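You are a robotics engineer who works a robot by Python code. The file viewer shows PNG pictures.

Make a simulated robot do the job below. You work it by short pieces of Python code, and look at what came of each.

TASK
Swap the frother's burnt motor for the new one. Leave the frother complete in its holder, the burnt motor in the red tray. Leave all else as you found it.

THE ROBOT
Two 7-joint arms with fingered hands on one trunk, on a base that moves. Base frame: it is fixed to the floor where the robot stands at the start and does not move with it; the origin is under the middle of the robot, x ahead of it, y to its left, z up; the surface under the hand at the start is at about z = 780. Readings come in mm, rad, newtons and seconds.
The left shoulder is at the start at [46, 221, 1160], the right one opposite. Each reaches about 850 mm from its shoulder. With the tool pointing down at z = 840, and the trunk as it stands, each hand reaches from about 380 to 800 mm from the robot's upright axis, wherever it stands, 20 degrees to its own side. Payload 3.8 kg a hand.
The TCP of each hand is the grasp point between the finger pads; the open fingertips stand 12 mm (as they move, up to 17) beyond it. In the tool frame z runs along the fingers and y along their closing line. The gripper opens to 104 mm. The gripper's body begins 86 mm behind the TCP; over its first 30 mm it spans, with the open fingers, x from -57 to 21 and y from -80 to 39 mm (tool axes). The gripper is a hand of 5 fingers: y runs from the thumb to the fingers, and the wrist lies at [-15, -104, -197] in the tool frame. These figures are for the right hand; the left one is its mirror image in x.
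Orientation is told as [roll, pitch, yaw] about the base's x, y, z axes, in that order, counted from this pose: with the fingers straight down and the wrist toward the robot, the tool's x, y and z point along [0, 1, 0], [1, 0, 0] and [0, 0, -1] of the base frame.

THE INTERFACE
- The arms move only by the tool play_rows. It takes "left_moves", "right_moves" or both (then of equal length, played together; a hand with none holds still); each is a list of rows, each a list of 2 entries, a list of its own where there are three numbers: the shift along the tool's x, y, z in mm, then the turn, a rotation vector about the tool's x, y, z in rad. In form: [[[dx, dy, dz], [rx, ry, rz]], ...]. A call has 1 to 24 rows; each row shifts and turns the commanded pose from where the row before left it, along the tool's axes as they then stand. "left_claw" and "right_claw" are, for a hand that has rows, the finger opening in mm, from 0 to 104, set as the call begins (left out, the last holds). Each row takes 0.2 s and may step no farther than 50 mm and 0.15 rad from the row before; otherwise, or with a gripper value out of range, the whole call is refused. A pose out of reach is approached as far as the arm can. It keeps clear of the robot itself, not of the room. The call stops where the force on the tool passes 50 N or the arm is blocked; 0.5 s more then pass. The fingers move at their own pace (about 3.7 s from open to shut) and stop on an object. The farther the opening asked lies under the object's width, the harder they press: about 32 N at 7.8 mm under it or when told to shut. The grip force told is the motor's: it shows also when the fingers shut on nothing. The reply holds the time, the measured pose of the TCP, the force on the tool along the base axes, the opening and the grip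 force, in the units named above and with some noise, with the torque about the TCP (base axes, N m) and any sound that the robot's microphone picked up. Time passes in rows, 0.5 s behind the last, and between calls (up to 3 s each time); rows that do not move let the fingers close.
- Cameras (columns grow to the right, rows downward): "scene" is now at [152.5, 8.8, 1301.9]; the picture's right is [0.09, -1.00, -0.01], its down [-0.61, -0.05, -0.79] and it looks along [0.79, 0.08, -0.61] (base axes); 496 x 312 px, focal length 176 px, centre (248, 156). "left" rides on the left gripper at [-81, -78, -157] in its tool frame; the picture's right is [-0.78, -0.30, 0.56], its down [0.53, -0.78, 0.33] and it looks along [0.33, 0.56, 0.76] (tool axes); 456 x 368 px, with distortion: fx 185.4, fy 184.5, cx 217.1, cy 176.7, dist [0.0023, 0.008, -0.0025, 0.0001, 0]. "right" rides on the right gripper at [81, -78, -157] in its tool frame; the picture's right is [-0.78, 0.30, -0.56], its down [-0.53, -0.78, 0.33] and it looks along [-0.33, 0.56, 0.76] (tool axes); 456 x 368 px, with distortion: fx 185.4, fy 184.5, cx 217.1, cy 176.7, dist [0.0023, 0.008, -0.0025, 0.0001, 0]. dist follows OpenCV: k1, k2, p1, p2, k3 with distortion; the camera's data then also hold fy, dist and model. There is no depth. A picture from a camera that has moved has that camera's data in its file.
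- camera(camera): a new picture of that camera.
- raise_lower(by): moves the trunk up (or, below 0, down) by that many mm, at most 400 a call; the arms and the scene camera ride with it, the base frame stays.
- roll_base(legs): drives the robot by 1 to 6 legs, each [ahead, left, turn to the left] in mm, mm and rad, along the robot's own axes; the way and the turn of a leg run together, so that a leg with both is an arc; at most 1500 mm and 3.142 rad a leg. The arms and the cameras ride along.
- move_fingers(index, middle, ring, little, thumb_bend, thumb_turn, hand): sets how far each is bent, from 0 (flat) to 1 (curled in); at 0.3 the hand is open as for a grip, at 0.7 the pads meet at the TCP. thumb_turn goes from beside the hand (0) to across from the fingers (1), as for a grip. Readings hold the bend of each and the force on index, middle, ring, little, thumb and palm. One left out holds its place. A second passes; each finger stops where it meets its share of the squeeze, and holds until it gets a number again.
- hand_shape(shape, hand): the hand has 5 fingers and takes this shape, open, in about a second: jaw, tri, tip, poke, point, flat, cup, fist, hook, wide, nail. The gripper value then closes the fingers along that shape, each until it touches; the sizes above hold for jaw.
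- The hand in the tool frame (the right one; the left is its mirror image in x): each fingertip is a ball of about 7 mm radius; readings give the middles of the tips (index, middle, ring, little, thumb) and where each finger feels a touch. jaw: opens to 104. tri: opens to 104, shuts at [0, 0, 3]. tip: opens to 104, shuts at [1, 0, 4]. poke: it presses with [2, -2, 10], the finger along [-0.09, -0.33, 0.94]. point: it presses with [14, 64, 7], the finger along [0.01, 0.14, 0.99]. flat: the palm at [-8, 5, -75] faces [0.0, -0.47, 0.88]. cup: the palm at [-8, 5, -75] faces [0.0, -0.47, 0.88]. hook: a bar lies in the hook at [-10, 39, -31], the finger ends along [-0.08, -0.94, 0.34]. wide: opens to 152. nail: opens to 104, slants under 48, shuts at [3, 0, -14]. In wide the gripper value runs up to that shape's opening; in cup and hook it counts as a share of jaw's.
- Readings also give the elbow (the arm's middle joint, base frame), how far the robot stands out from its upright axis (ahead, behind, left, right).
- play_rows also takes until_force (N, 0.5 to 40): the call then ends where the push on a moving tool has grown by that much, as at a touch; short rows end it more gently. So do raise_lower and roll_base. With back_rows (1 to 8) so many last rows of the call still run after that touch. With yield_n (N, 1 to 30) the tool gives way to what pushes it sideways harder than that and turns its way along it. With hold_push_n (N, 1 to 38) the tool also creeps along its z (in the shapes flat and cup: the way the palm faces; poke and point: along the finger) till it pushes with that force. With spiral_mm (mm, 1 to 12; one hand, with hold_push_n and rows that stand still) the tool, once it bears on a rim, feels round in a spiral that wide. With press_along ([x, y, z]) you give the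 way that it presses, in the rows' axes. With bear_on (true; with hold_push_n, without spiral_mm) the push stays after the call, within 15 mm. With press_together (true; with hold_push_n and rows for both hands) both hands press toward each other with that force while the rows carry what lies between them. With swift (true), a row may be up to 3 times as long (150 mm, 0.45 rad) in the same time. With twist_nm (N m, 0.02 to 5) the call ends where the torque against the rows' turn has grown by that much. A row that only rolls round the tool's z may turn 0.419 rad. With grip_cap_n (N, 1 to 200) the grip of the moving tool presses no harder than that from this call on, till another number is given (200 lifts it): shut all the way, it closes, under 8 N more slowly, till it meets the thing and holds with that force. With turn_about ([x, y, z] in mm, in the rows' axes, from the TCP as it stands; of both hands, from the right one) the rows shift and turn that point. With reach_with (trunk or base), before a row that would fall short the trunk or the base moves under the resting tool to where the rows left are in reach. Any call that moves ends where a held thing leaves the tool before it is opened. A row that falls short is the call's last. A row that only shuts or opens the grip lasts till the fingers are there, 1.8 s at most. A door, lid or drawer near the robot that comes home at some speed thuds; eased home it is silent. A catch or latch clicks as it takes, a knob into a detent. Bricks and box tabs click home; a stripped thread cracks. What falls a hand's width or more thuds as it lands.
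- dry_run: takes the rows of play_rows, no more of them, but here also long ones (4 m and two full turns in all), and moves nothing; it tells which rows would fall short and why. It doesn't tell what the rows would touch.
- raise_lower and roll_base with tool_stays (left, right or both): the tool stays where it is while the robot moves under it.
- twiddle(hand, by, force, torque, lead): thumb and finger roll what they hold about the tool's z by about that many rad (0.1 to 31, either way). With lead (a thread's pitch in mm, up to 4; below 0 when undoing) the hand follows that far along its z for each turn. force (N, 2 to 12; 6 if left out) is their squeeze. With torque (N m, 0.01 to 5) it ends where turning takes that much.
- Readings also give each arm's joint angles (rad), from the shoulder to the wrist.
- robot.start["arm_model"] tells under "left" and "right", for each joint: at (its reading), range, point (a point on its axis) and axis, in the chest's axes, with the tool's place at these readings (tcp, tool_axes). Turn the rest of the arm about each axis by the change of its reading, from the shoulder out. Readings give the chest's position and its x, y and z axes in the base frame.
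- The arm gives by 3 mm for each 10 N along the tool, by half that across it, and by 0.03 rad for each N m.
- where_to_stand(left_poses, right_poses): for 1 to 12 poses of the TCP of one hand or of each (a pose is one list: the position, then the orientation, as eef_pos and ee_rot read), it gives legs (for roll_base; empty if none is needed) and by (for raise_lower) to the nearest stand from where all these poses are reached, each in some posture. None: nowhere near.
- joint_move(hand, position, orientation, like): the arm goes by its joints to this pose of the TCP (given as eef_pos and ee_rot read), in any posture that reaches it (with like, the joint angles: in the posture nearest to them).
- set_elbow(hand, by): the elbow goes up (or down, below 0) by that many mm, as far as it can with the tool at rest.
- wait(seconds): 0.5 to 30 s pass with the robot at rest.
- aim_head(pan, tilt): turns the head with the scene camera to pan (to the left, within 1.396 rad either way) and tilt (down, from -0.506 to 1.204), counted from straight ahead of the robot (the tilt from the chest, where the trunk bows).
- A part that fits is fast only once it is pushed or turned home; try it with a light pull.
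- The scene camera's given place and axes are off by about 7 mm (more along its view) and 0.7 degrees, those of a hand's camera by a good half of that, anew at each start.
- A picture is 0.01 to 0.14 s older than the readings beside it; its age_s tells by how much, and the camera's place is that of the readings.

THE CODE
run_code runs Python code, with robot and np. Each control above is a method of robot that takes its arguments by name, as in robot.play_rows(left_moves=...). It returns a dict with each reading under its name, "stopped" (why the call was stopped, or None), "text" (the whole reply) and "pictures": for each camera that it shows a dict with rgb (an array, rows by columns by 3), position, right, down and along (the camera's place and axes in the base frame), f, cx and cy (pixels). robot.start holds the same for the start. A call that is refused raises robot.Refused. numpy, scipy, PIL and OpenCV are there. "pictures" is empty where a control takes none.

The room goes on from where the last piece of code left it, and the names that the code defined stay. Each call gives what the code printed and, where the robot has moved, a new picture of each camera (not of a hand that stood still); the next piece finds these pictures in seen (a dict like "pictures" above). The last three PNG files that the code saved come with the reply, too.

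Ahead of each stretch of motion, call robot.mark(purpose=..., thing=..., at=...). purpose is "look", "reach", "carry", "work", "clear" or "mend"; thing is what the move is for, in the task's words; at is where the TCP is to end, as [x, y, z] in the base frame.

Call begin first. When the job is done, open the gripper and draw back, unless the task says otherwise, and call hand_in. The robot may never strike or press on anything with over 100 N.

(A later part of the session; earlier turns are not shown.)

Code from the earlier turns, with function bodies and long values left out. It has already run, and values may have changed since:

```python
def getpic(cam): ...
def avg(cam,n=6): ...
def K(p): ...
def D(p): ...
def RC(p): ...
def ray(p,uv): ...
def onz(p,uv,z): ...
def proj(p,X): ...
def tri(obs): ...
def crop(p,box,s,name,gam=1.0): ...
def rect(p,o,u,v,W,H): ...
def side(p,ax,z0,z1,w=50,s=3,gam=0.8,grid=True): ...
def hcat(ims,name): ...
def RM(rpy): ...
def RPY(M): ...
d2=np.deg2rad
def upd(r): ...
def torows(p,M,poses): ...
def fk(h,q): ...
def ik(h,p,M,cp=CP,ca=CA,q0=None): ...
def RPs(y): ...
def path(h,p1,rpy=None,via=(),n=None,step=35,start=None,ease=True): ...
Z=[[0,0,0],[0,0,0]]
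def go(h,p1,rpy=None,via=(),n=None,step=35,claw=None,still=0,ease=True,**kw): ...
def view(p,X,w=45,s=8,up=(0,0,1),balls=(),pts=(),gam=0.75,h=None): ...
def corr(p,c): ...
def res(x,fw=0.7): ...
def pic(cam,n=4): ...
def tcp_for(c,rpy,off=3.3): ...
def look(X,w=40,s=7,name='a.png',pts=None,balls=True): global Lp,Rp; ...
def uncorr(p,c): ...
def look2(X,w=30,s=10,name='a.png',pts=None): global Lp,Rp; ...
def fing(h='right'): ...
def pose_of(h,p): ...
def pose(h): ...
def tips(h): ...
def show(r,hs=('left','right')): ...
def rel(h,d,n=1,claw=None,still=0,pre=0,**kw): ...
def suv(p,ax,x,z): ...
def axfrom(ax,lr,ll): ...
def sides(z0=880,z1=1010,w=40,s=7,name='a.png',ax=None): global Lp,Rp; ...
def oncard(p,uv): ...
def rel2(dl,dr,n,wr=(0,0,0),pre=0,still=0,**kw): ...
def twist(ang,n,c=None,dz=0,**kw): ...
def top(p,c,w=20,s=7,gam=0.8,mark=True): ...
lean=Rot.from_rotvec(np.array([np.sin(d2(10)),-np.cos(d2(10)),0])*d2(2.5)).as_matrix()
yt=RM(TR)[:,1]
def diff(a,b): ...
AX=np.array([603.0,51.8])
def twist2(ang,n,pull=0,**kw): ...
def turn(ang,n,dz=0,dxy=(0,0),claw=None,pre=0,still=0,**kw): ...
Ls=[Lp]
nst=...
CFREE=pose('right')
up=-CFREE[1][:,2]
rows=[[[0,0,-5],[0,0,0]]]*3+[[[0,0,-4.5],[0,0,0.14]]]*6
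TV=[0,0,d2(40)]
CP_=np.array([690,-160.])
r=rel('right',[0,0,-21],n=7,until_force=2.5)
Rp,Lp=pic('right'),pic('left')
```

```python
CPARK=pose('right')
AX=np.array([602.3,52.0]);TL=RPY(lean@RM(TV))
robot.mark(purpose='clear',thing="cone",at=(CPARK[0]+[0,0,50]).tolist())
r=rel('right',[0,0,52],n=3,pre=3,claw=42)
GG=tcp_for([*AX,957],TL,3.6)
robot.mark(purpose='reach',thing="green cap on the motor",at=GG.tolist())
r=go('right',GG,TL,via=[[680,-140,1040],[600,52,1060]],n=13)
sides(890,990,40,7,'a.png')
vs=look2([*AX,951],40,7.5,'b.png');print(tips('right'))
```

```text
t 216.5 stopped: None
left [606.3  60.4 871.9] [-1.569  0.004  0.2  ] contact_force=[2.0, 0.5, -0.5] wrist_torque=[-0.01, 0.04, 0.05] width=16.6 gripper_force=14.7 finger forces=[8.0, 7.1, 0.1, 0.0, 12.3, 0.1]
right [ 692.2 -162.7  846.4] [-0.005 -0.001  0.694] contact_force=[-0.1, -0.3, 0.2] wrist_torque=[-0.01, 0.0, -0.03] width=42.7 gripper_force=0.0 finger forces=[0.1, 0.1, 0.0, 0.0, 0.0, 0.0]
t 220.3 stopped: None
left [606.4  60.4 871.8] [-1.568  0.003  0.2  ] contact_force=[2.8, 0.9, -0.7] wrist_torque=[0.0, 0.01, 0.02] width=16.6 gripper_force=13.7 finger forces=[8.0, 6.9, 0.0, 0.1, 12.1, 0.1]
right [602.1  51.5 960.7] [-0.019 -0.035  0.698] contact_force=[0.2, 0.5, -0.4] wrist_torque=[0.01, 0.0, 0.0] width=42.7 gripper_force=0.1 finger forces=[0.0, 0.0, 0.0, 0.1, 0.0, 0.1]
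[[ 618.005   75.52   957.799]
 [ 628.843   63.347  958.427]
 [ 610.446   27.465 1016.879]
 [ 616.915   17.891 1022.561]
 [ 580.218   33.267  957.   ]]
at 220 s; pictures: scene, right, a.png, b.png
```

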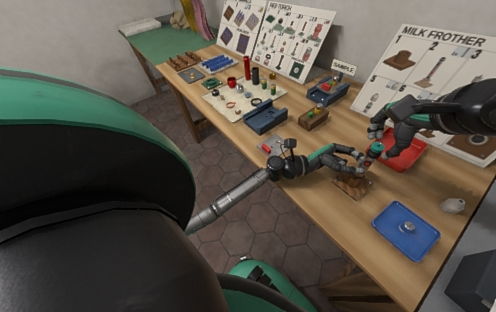

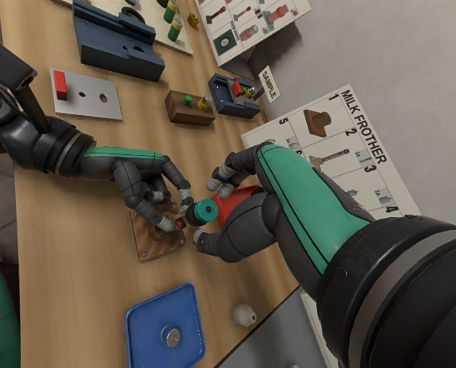

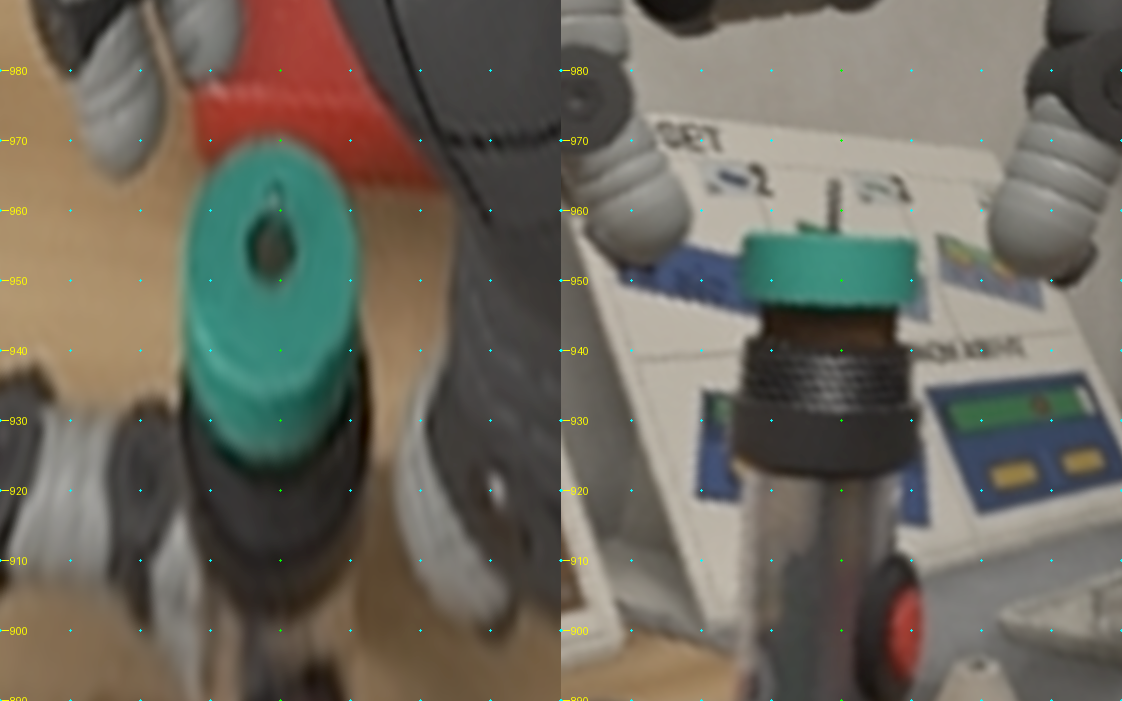

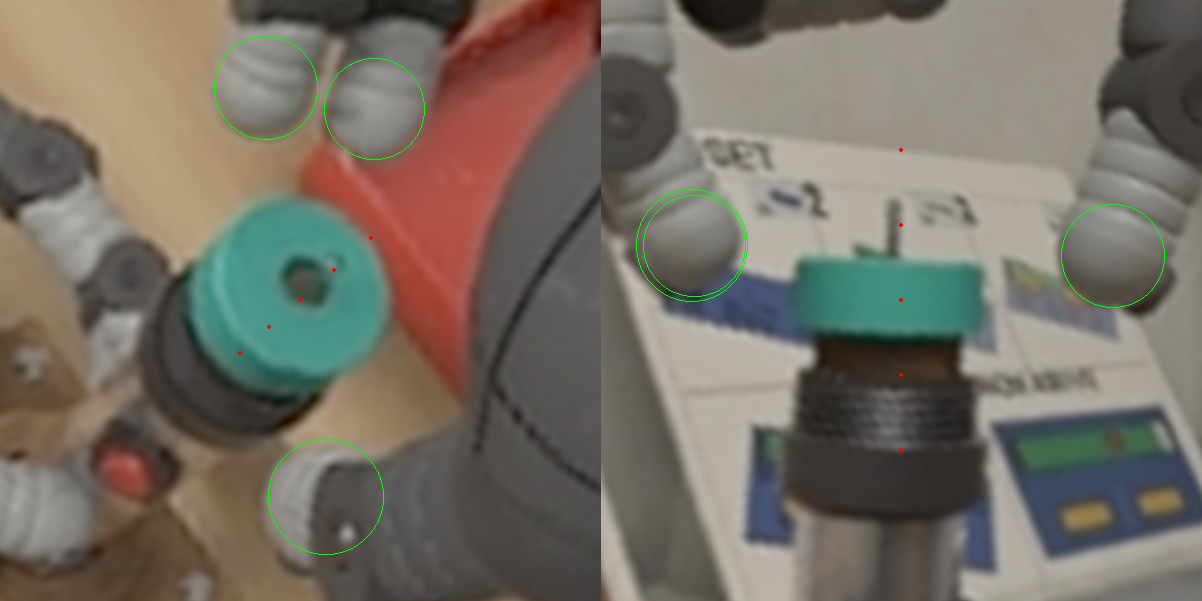

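```python
AX=axfrom(AX,-1.1,-1.5);print(AX)
GG=tcp_for([*AX,953.0],TL,3.6)-yt*0.8
robot.mark(purpose='reach',thing="green cap on the motor",at=GG.tolist())
r=go('right',GG,TL,n=1,still=5,claw=10,grip_cap_n=11);fing()
GSEAT=pose('right');Rg,Lg=pic('right'),pic('left');print(tips('right'))
hcat([side(p,AX,890,990,40,7) for p in (Rg,Lg)],'b.png')
robot.mark(purpose='work',thing="green cap: lift it off",at=(GG+up*5).tolist())
r=upd(robot.play_rows(right_moves=[[[0,0,-1.7],[0,0,0]]]*3,until_force=6));show(r);fing()
sides(890,990,40,7,'a.png')
```

```text
[603.417  53.024]
t 221.9 stopped: None
left [606.3  60.6 871.8] [-1.568  0.003  0.2  ] contact_force=[3.6, 0.8, -1.5] mean force=[2.8, 1.25, -1.31] wrist_torque=[0.0, 0.04, -0.02] width=16.6 gripper_force=14.3 finger forces=[8.2, 7.0, 0.0, 0.0, 12.1, 0.0]
right [602.1  52.7 957.5] [-0.021 -0.035  0.697] contact_force=[-0.4, -1.6, 0.4] mean force=[-0.12, -0.27, 0.51] wrist_torque=[0.01, -0.02, 0.03] width=20.4 gripper_force=8.1 finger forces=[2.8, 3.4, 0.0, 0.0, 5.8, 0.0]
right tips [[9.4, 15.1, 4.5], [-8.8, 16.0, 3.7], [-0.2, -17.4, 2.7]] touch [[5.4, 11.6, 2.6], [-5.8, 11.9, 3.7], None, None, [1.4, -10.6, 3.4]]
[[ 607.808   69.677  953.34 ]
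 [ 620.139   56.291  954.544]
 [ 610.929   28.188 1020.548]
 [ 617.217   20.549 1025.853]
 [ 588.993   41.447  954.208]]
t 222.8 stopped: None
left [606.3  60.5 871.8] [-1.568  0.003  0.2  ] contact_force=[2.5, 1.0, -2.5] wrist_torque=[0.0, 0.04, 0.04] width=16.6 gripper_force=14.2 finger forces=[8.2, 7.0, 0.0, 0.1, 12.2, 0.0]
right [601.5  52.9 961.4] [-0.021 -0.035  0.698] contact_force=[0.7, 0.0, -0.2] wrist_torque=[-0.01, 0.01, 0.02] width=20.6 gripper_force=7.5 finger forces=[2.8, 3.3, 0.1, 0.0, 5.8, 0.1]
right tips [[9.5, 17.2, 4.2], [-8.8, 16.0, 3.7], [-0.2, -17.4, 2.7]] touch [[6.8, 12.4, 3.8], [-6.6, 11.9, 4.6], None, None, [1.5, -11.2, 3.3]]
at 223 s; pictures: scene, right, b.png, a.png
```

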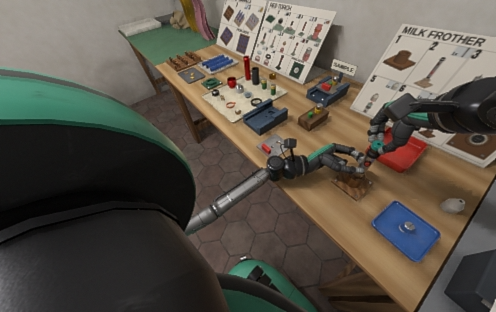

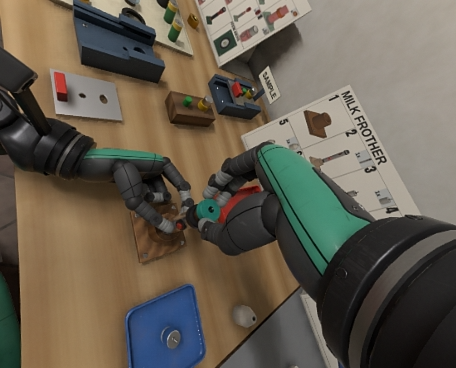

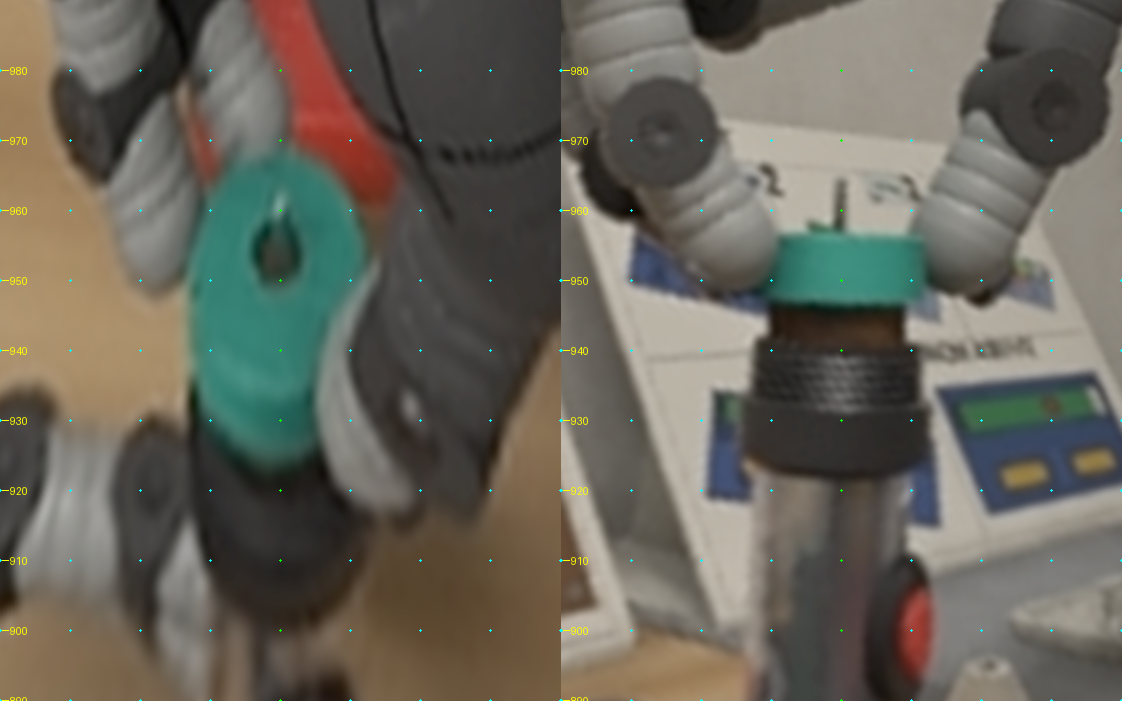

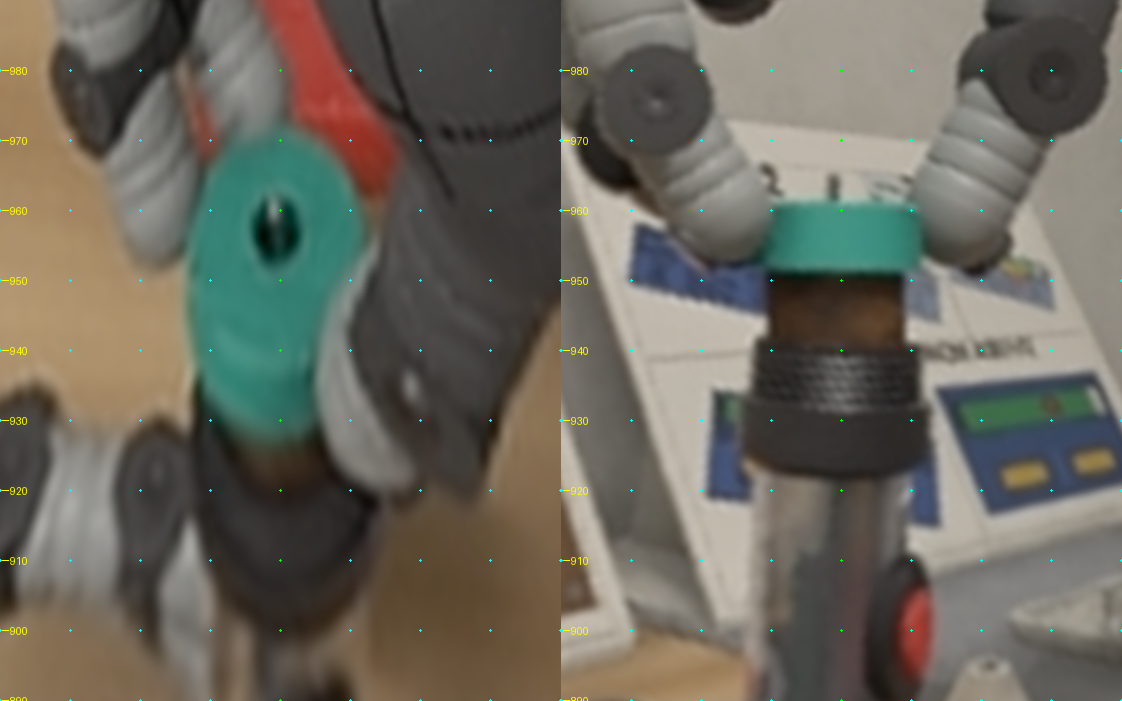

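```python
import inspect
print(pose('right'),pose('left'))
sides(915,985,70,8,'s.png')
```

```text
(array([601.497,  52.907, 961.378]), array([[-0.642,  0.765,  0.04 ],
       [ 0.766,  0.642,  0.007],
       [-0.021,  0.035, -0.999]])) (array([606.301,  60.549, 871.817]), array([[-0.003,  0.98 ,  0.199],
       [ 0.002,  0.199, -0.98 ],
       [-1.   , -0.003, -0.002]]))
at 223 s; pictures: none, as the robot has not moved
```

View /tmp/s.png

```text
The path /tmp/s.png does not exist. Please provide a valid path.
```

```python
import os
print(os.getcwd())
sides(915,985,35,8,'a.png')
```

```text
/workdir/runs/start0
at 223 s; pictures: a.png
```

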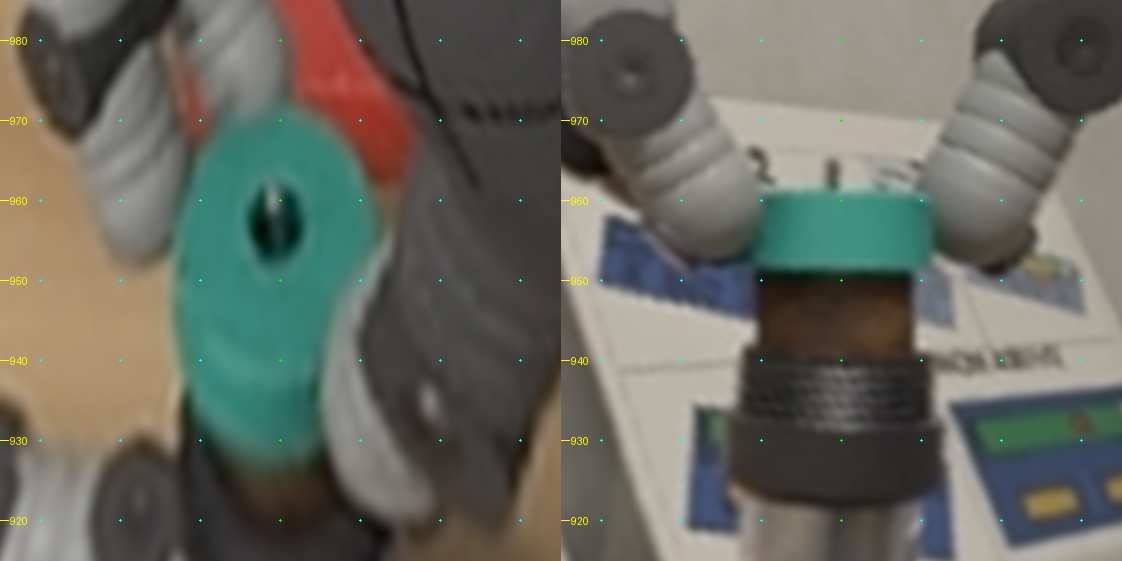

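```python
Lp=pic('left',8);Rp=pic('right',6);Sp=pic('scene',6)
crop(Lp,(0,0,456,368),2.5,'a.png');crop(Rp,(0,0,456,368),2.5,'b.png');crop(Sp,(0,0,496,312),2.5,'c.png')
```

```text
at 223 s; pictures: a.png, b.png, c.png
```

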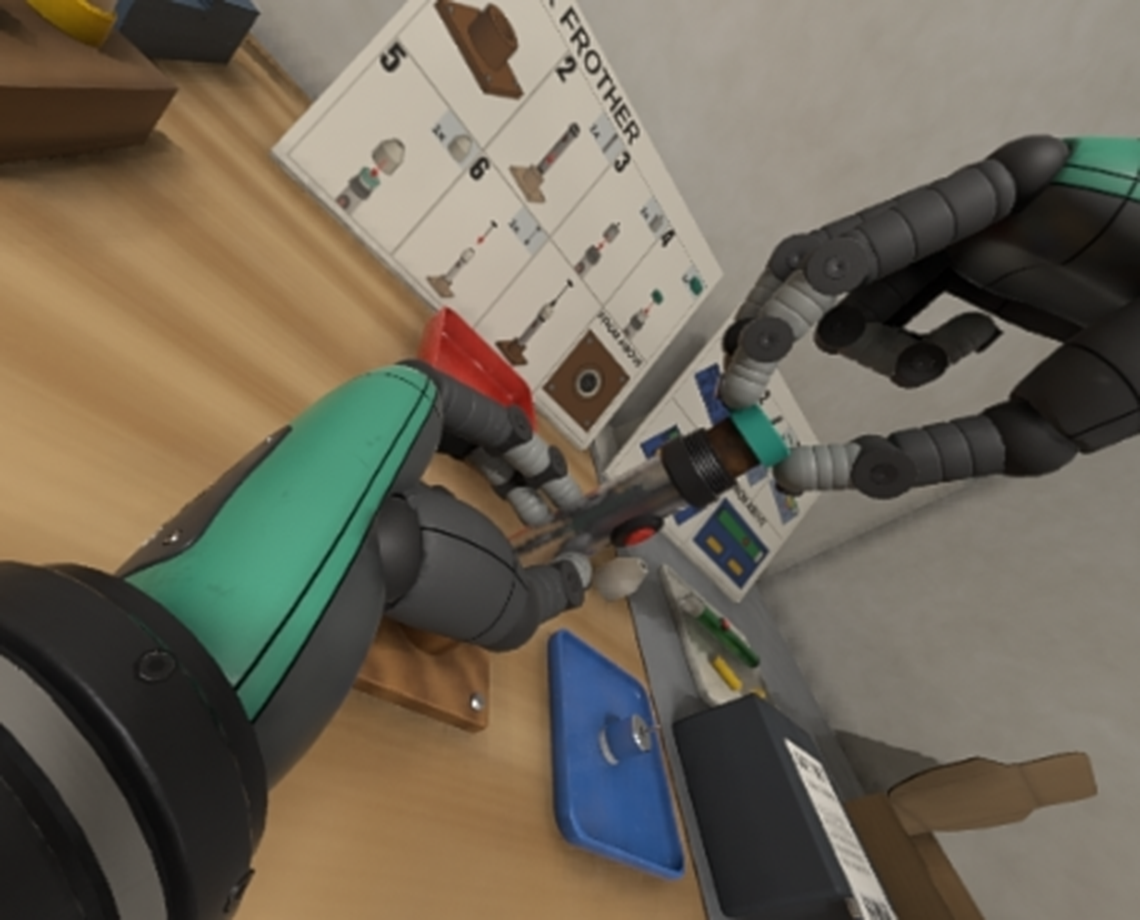

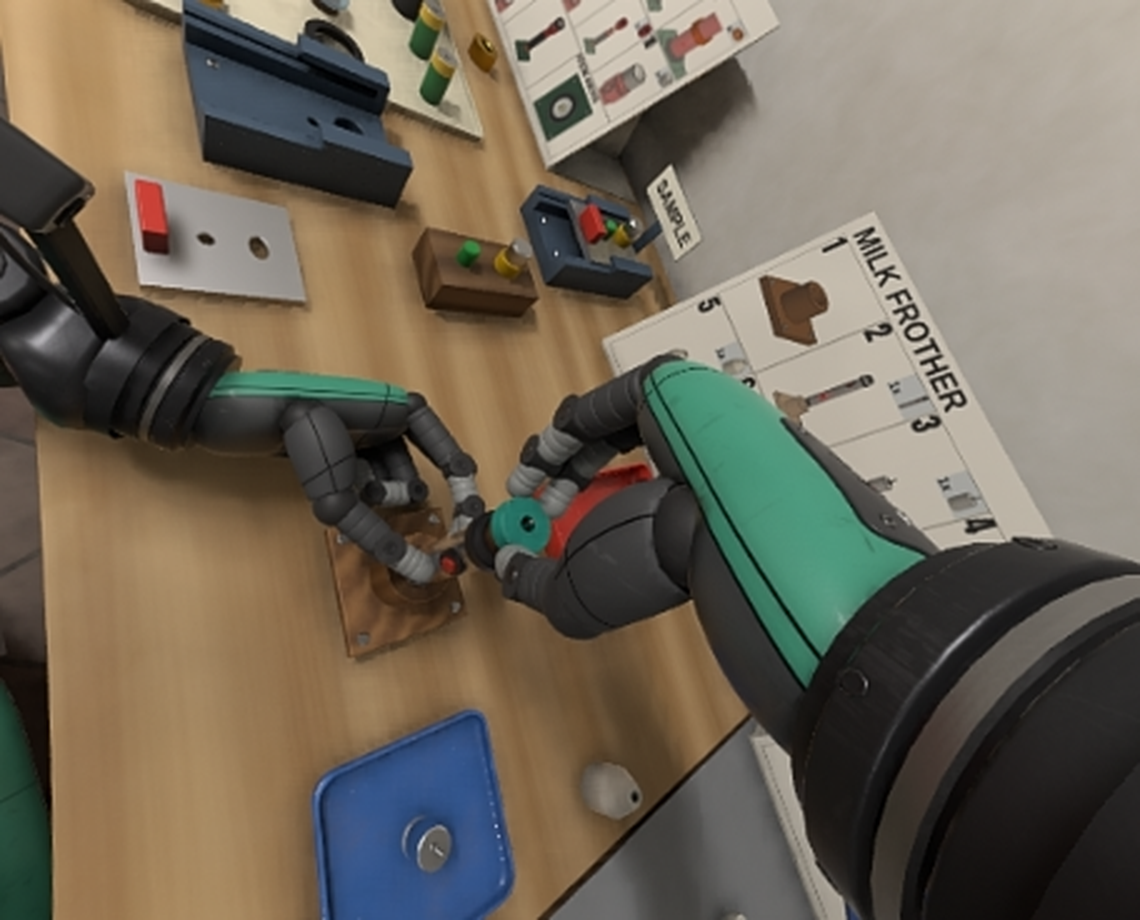

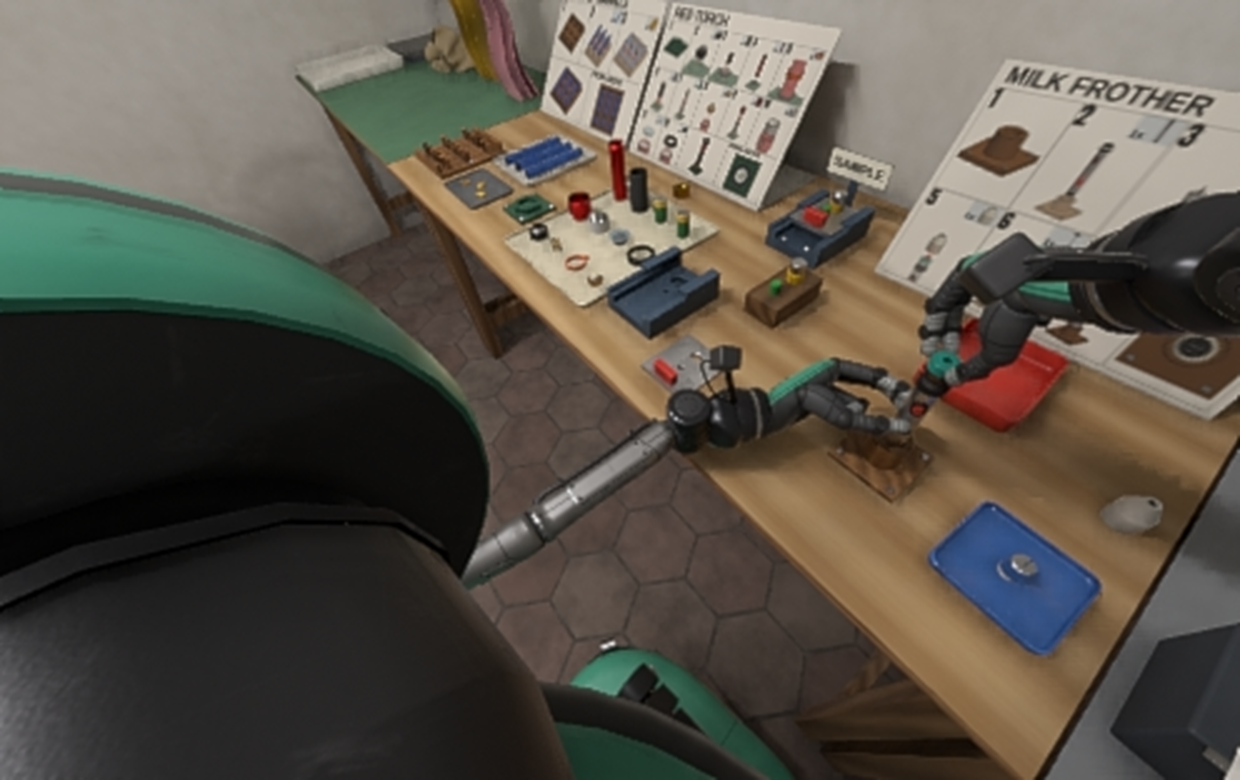

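```python
robot.mark(purpose='carry',thing="frother's green motor cap",at=[672,-55,789.5])
p,M=pose('right')
up=np.array([-0.04,-0.007,1.]);p1=p+up*22
rows=torows(p,M,[(p+up*d,M) for d in (4,10,16,22)])+path('right',[672,-55,797],TV,via=[p1+[0,0,25],[672,-55,1030],[672,-55,900]],n=14,start=(p1,M))
r=upd(robot.play_rows(right_moves=rows));show(r);fing()
vs=look2(pose('right')[0]+[0,0,-6],35,8)
```

```text
t 226.8 stopped: None
left [606.4  60.5 871.8] [-1.568  0.003  0.2  ] contact_force=[2.0, 0.4, -0.7] wrist_torque=[0.02, 0.03, 0.05] width=16.6 gripper_force=14.3 finger forces=[8.0, 7.0, 0.0, 0.1, 12.1, 0.0]
right [674.7 -55.6 797.2] [-0.004 -0.005  0.702] contact_force=[0.2, 0.5, 0.3] wrist_torque=[-0.03, -0.03, -0.01] width=20.6 gripper_force=7.5 finger forces=[2.9, 3.2, 0.0, 0.1, 5.5, 0.1]
right tips [[9.5, 17.2, 4.2], [-8.8, 16.0, 3.7], [-0.2, -17.4, 2.7]] touch [[6.3, 11.8, 4.7], [-5.9, 11.7, 3.3], None, None, [0.6, -10.8, 2.9]]
at 227 s; pictures: scene, right, a.png
```

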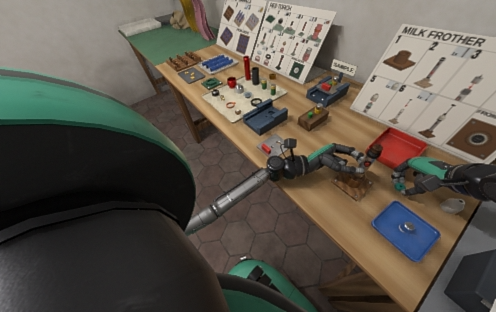

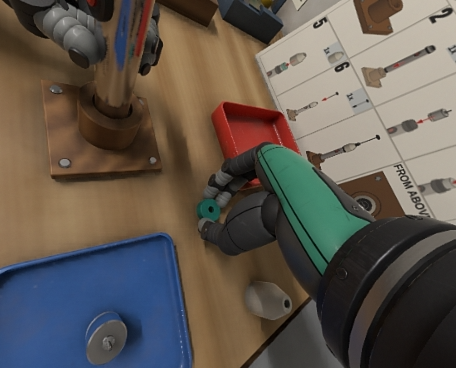

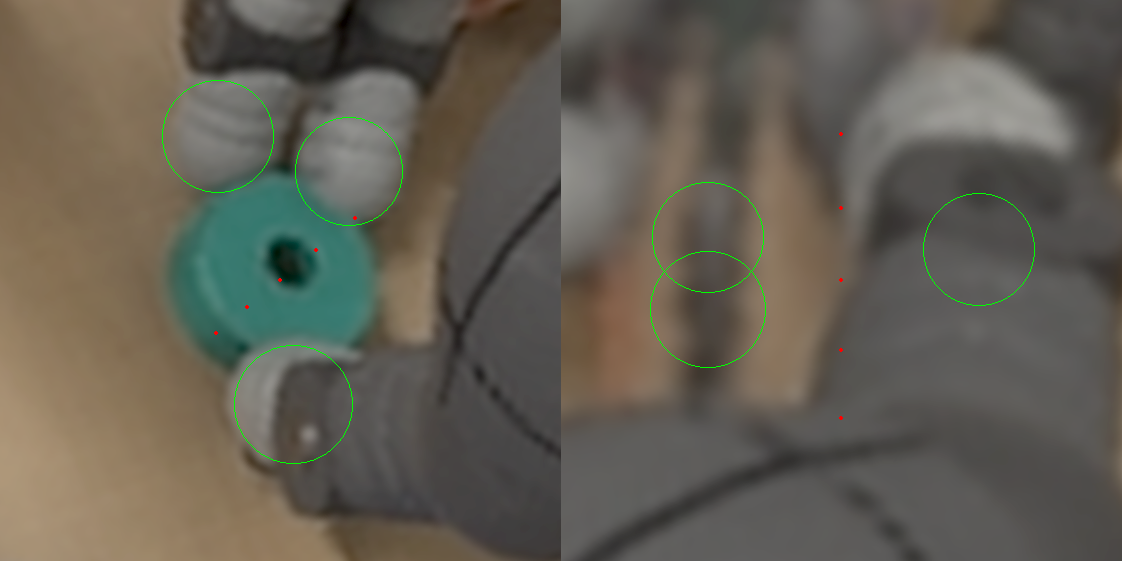

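```python
Rm1=pic('right',6)
r=rel('right',[0,0,-10],6,until_force=2)
GPARK=pose('right');fing()
Rm2=pic('right',6);Lp=pic('left',8)
a=top(Rm2,[562.7,-95.7,808],20,12);b=side(Lp,AX,915,975,25,10)
hcat([a,view(Rm2,[562.7,-95.7,800],22,11),b],'a.png')
```

```text
t 228.4 stopped: stopped in row 5 (right hand): the force on the tool changed by as much as was asked; the commanded pose now lies on the row's line, as far along as the tool got
left [606.3  60.5 871.8] [-1.568  0.002  0.2  ] contact_force=[3.2, 0.7, -1.9] wrist_torque=[0.02, 0.0, 0.07] width=16.6 gripper_force=14.1 finger forces=[8.2, 7.2, 0.0, 0.0, 11.8, 0.1]
right [674.1 -54.2 791.3] [-0.004 -0.007  0.7  ] contact_force=[-1.1, -0.5, 2.4] wrist_torque=[-0.04, 0.04, 0.01] width=21.2 gripper_force=7.5 finger forces=[3.6, 3.0, 0.0, 0.1, 7.9, 0.0]
  | stopped in row 5 (right hand): the force on the tool changed by as much as was asked; the commanded pose now lies on the row's line, as far along as the tool got
right tips [[8.9, 16.4, 2.9], [-8.8, 16.0, 3.7], [-0.2, -17.4, 2.7]] touch [[5.8, 11.8, 3.3], [-5.9, 12.0, 4.4], None, None, [2.7, -14.0, 5.3]]
at 228 s; pictures: scene, right, a.png
```

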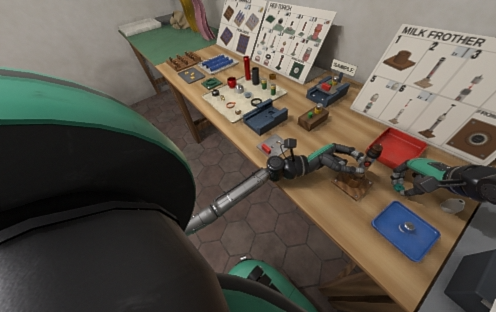

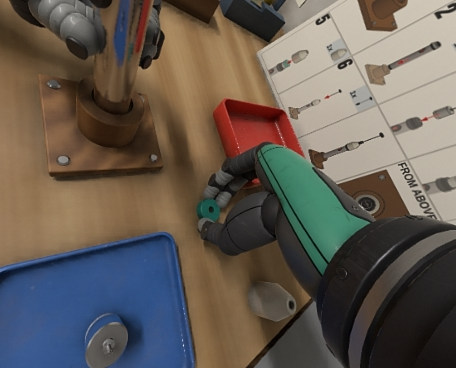

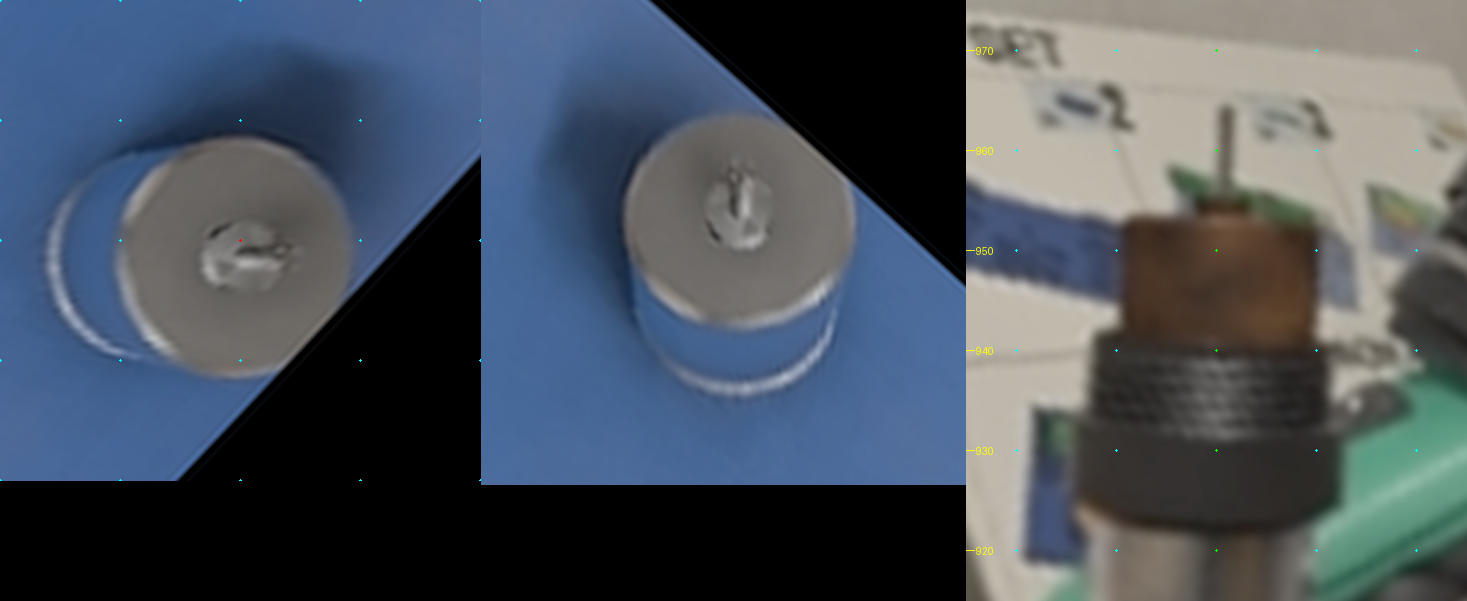

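```python
MS=np.array([602.3,52.8,952.2])
robot.mark(purpose='reach',thing='burnt motor',at=MS.tolist())
p,M=pose('right');p1=p+[0,0,12]
rows=[Z]*2+torows(p,M,[(p+[0,0,3],M),(p1,M)])+path('right',MS,TL,via=[p1+[0,0,110],[674,-54,1040],[600,52,1040],[601,52.5,995]],n=15,start=(p1,M))
r=upd(robot.play_rows(right_moves=rows,right_claw=36));show(r);fing()
vs=look2([603.4,53,953.5],30,9)
```

```text
t 233.5 stopped: None
left [606.3  60.5 871.9] [-1.568  0.002  0.2  ] contact_force=[3.6, 2.0, -1.1] wrist_torque=[0.0, 0.02, 0.04] width=16.6 gripper_force=14.1 finger forces=[8.2, 7.0, 0.0, 0.0, 12.0, 0.0]
right [601.3  53.3 953.3] [-0.023 -0.038  0.7  ] contact_force=[0.7, 0.9, 0.8] wrist_torque=[0.02, 0.0, -0.03] width=36.8 gripper_force=0.0 finger forces=[0.0, 0.0, 0.1, 0.0, 0.1, 0.1]
right tips [[8.2, 24.6, 4.8], [-8.3, 24.6, 4.1], [0.7, -24.8, 1.9]] touch None
at 234 s; pictures: scene, right, a.png
```

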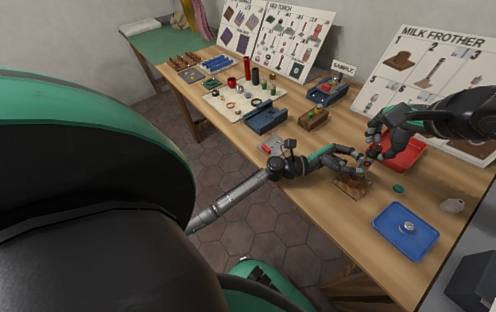

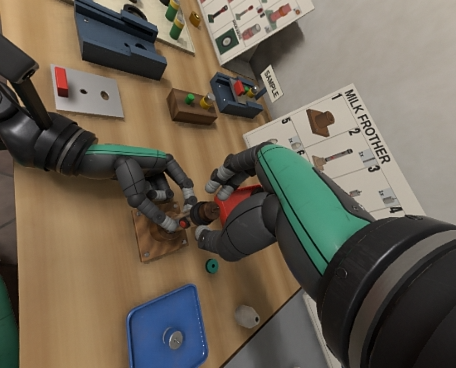

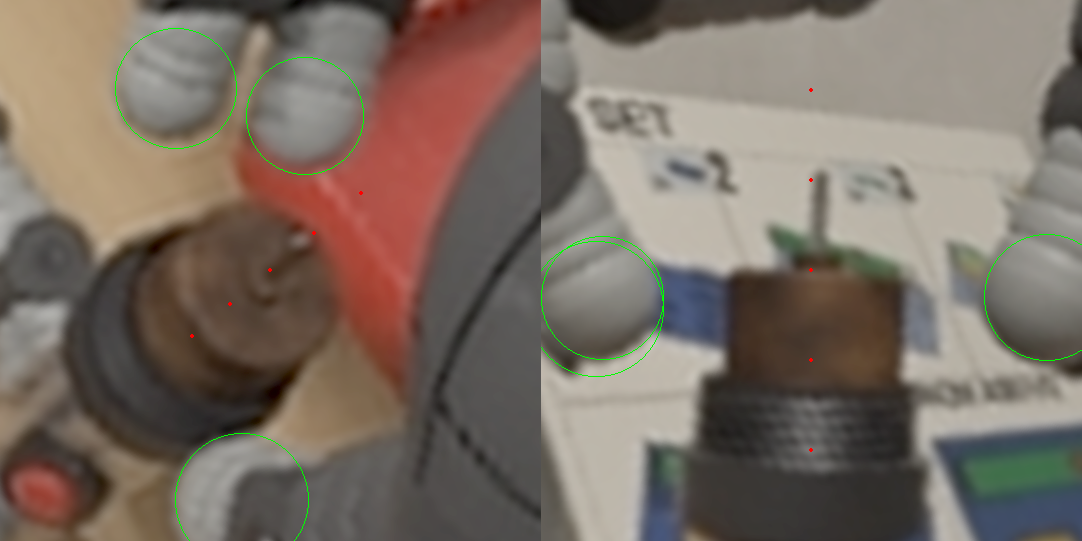

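```python
r=rel('right',[0.5,-0.5,-1.2],3,claw=8,still=3,grip_cap_n=14);fing()
MSEAT=pose('right')
sides(915,985,35,7,'b.png')
robot.mark(purpose='work',thing='burnt motor',at=(MSEAT[0]+up*7).tolist())
r=rel('right',up*7,5,until_force=7);fing()
sides(915,985,35,7,'a.png')
```

```text
t 235.8 stopped: None
left [606.3  60.5 871.8] [-1.568  0.002  0.2  ] contact_force=[3.1, 1.6, -1.0] mean force=[3.19, 1.0, -1.28] wrist_torque=[0.0, 0.03, 0.03] width=16.6 gripper_force=14.3 finger forces=[8.2, 7.0, 0.0, 0.0, 11.9, 0.1]
right [602.   52.6 952.8] [-0.025 -0.038  0.701] contact_force=[-0.4, -0.7, 1.4] mean force=[-0.3, 0.28, 1.36] wrist_torque=[-0.05, -0.02, -0.01] width=12.4 gripper_force=14.1 finger forces=[6.5, 6.9, 0.0, 0.0, 12.4, 0.1]
right tips [[9.3, 12.2, 4.6], [-9.4, 13.5, 4.1], [-0.2, -13.7, 3.2]] touch [[4.9, 9.0, 3.3], [-6.1, 10.6, 3.9], None, None, [0.0, -9.0, 2.8]]
t 237.1 stopped: None
left [606.4  60.4 871.9] [-1.568  0.002  0.2  ] contact_force=[3.0, 1.4, -1.0] wrist_torque=[0.04, 0.01, 0.01] width=16.6 gripper_force=14.7 finger forces=[8.3, 7.1, 0.0, 0.0, 11.9, 0.0]
right [603.4  52.8 956.7] [-0.025 -0.039  0.701] contact_force=[-1.2, 0.1, -0.5] wrist_torque=[0.0, 0.01, 0.03] width=12.8 gripper_force=14.1 finger forces=[6.2, 7.3, 0.1, 0.1, 12.7, 0.0]
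right tips [[9.3, 12.2, 4.6], [-9.4, 13.5, 4.1], [-1.4, -14.2, 1.8]] touch [[4.7, 9.3, 4.2], [-6.6, 10.1, 4.4], None, None, [-0.6, -8.9, 1.6]]
at 237 s; pictures: scene, right, b.png, a.png
```

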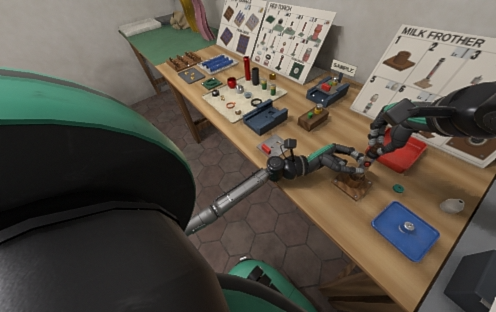

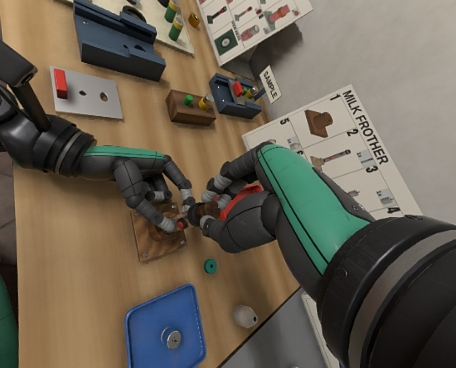

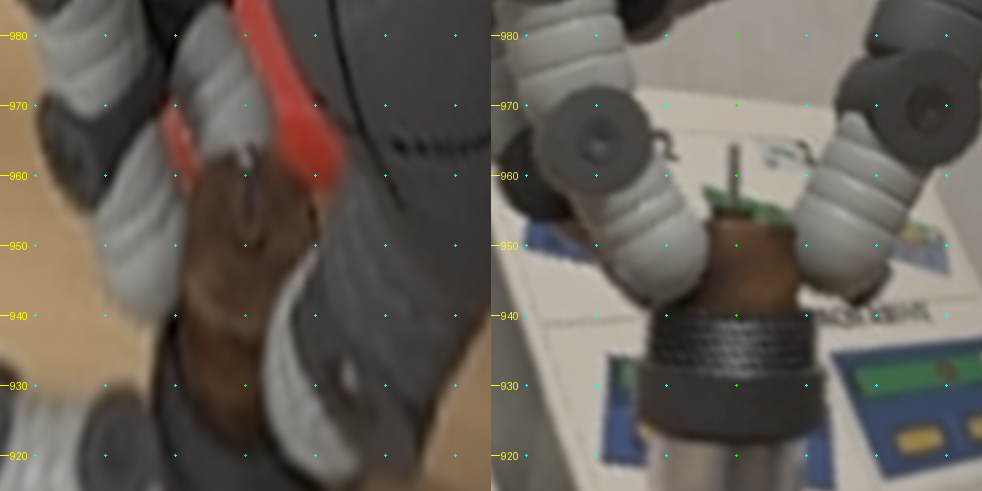

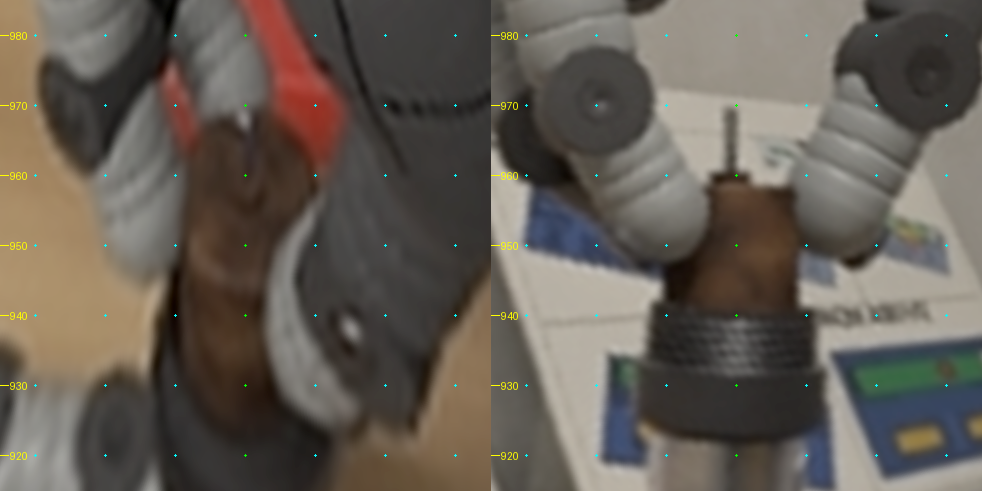

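```python
robot.mark(purpose='carry',thing='burnt motor',at=[780,-2,808])
r=rel('right',up*15,5,until_force=6);fing()
MFREE=pose('right')
sides(915,995,35,7,'a.png');RpM,LpM=Rp,Lp
vs=look2([603.4,53,950],30,9,'b.png')
```

```text
t 238.6 stopped: None
left [606.4  60.5 871.8] [-1.568  0.002  0.2  ] contact_force=[2.7, 1.6, -0.1] wrist_torque=[0.02, 0.02, 0.03] width=16.6 gripper_force=13.7 finger forces=[8.1, 7.0, 0.1, 0.1, 12.2, 0.0]
right [601.5  52.1 973.3] [-0.022 -0.037  0.7  ] contact_force=[0.4, -0.6, -0.2] wrist_torque=[0.0, -0.02, -0.01] width=12.8 gripper_force=13.5 finger forces=[6.5, 7.3, 0.0, 0.0, 12.5, 0.0]
right tips [[9.3, 12.2, 4.6], [-9.4, 13.5, 4.1], [-1.4, -14.2, 1.8]] touch [[5.3, 9.1, 4.1], [-7.1, 9.0, 3.8], None, None, [-1.8, -9.0, 1.9]]
at 239 s; pictures: scene, right, a.png, b.png
```

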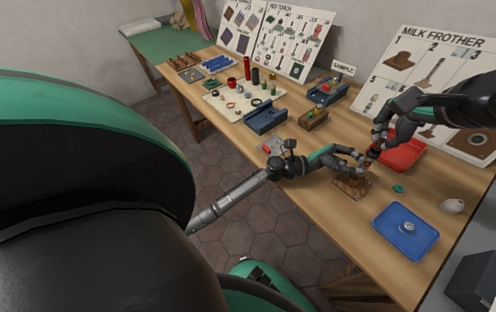

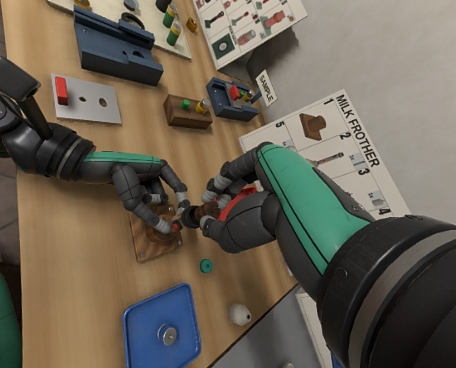

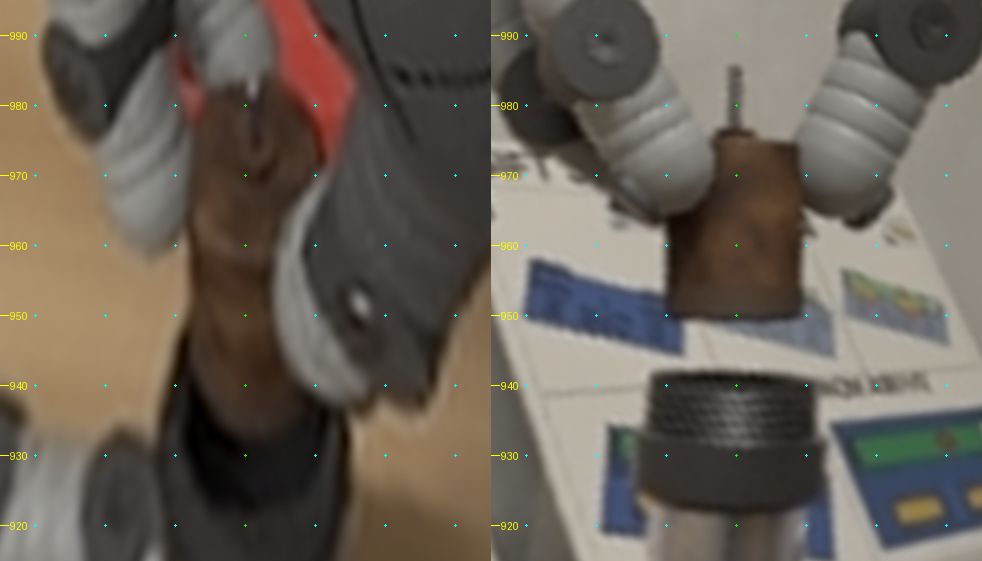

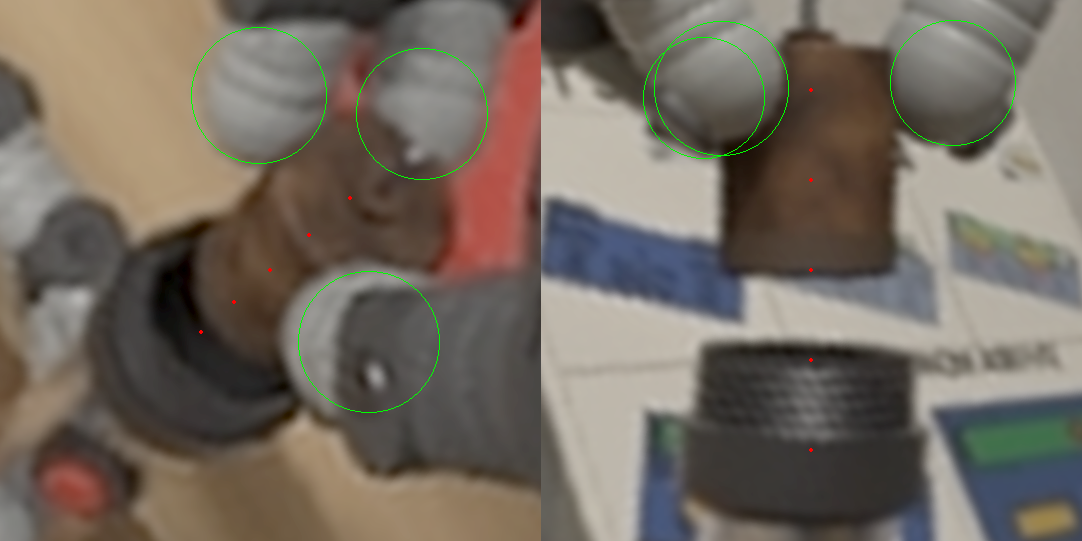

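```python
robot.mark(purpose='carry',thing='burnt motor',at=[778,-4,807])
p,M=pose('right')
rows=path('right',[778,-4,815],TV,via=[p+[20,0,35],[778,-4,1000],[778,-4,900]],n=13)
print(robot.dry_run(right_moves=rows)['text'])
r=upd(robot.play_rows(right_moves=rows));show(r);fing()
Rt=pic('right',6);crop(Rt,(0,0,456,368),2.5,'b.png')
r=rel('right',[0,0,-12],6,until_force=2);fing()
vs=look2(pose('right')[0]+[0,0,-12],40,7)
```

```text
every row is in reach
right fingertips at the last pose, as now bent (base frame): [[782.0, 11.0, 811.0], [794.0, -2.0, 811.0], [791.0, -26.0, 881.0], [797.0, -36.0, 886.0], [768.0, -14.0, 813.0]]
t 242.4 stopped: None
left [606.3  60.4 871.9] [-1.569  0.003  0.2  ] contact_force=[1.9, 1.0, -1.0] wrist_torque=[0.03, 0.03, 0.05] width=16.6 gripper_force=14.0 finger forces=[8.2, 7.2, 0.0, 0.0, 12.1, 0.1]
right [778.5  -3.4 815. ] [ 0.001 -0.     0.694] contact_force=[-0.5, 0.0, -1.1] wrist_torque=[0.02, -0.01, -0.03] width=12.8 gripper_force=13.7 finger forces=[6.4, 7.4, 0.0, 0.0, 12.7, 0.0]
right tips [[9.3, 12.2, 4.6], [-9.4, 13.5, 4.1], [-1.4, -14.2, 1.8]] touch [[5.1, 8.2, 3.6], [-6.8, 10.0, 3.8], None, None, [-1.3, -9.0, 2.4]]
t 244.0 stopped: stopped in row 6 (right hand): the force on the tool changed by as much as was asked; the commanded pose now lies on the row's line, as far along as the tool got
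left [606.3  60.5 871.8] [-1.568  0.002  0.2  ] contact_force=[2.0, 0.9, -1.9] wrist_torque=[0.03, 0.04, 0.05] width=16.6 gripper_force=14.0 finger forces=[8.2, 7.1, 0.1, 0.1, 12.0, 0.0]
right [777.3  -3.6 808.4] [ 0.001 -0.002  0.693] contact_force=[-1.1, -0.2, 0.7] wrist_torque=[0.03, 0.01, 0.0] width=13.1 gripper_force=10.2 finger forces=[6.7, 6.2, 0.0, 0.0, 8.8, 0.0]
  | stopped in row 6 (right hand): the force on the tool changed by as much as was asked; the commanded pose now lies on the row's line, as far along as the tool got
right tips [[8.1, 9.9, 2.8], [-8.3, 12.6, 4.2], [-1.8, -15.3, 2.7]] touch [[4.6, 6.6, 3.1], [-5.6, 9.1, 3.7], None, None, [-3.3, -9.9, 3.0]]
at 244 s; pictures: scene, right, b.png, a.png
```

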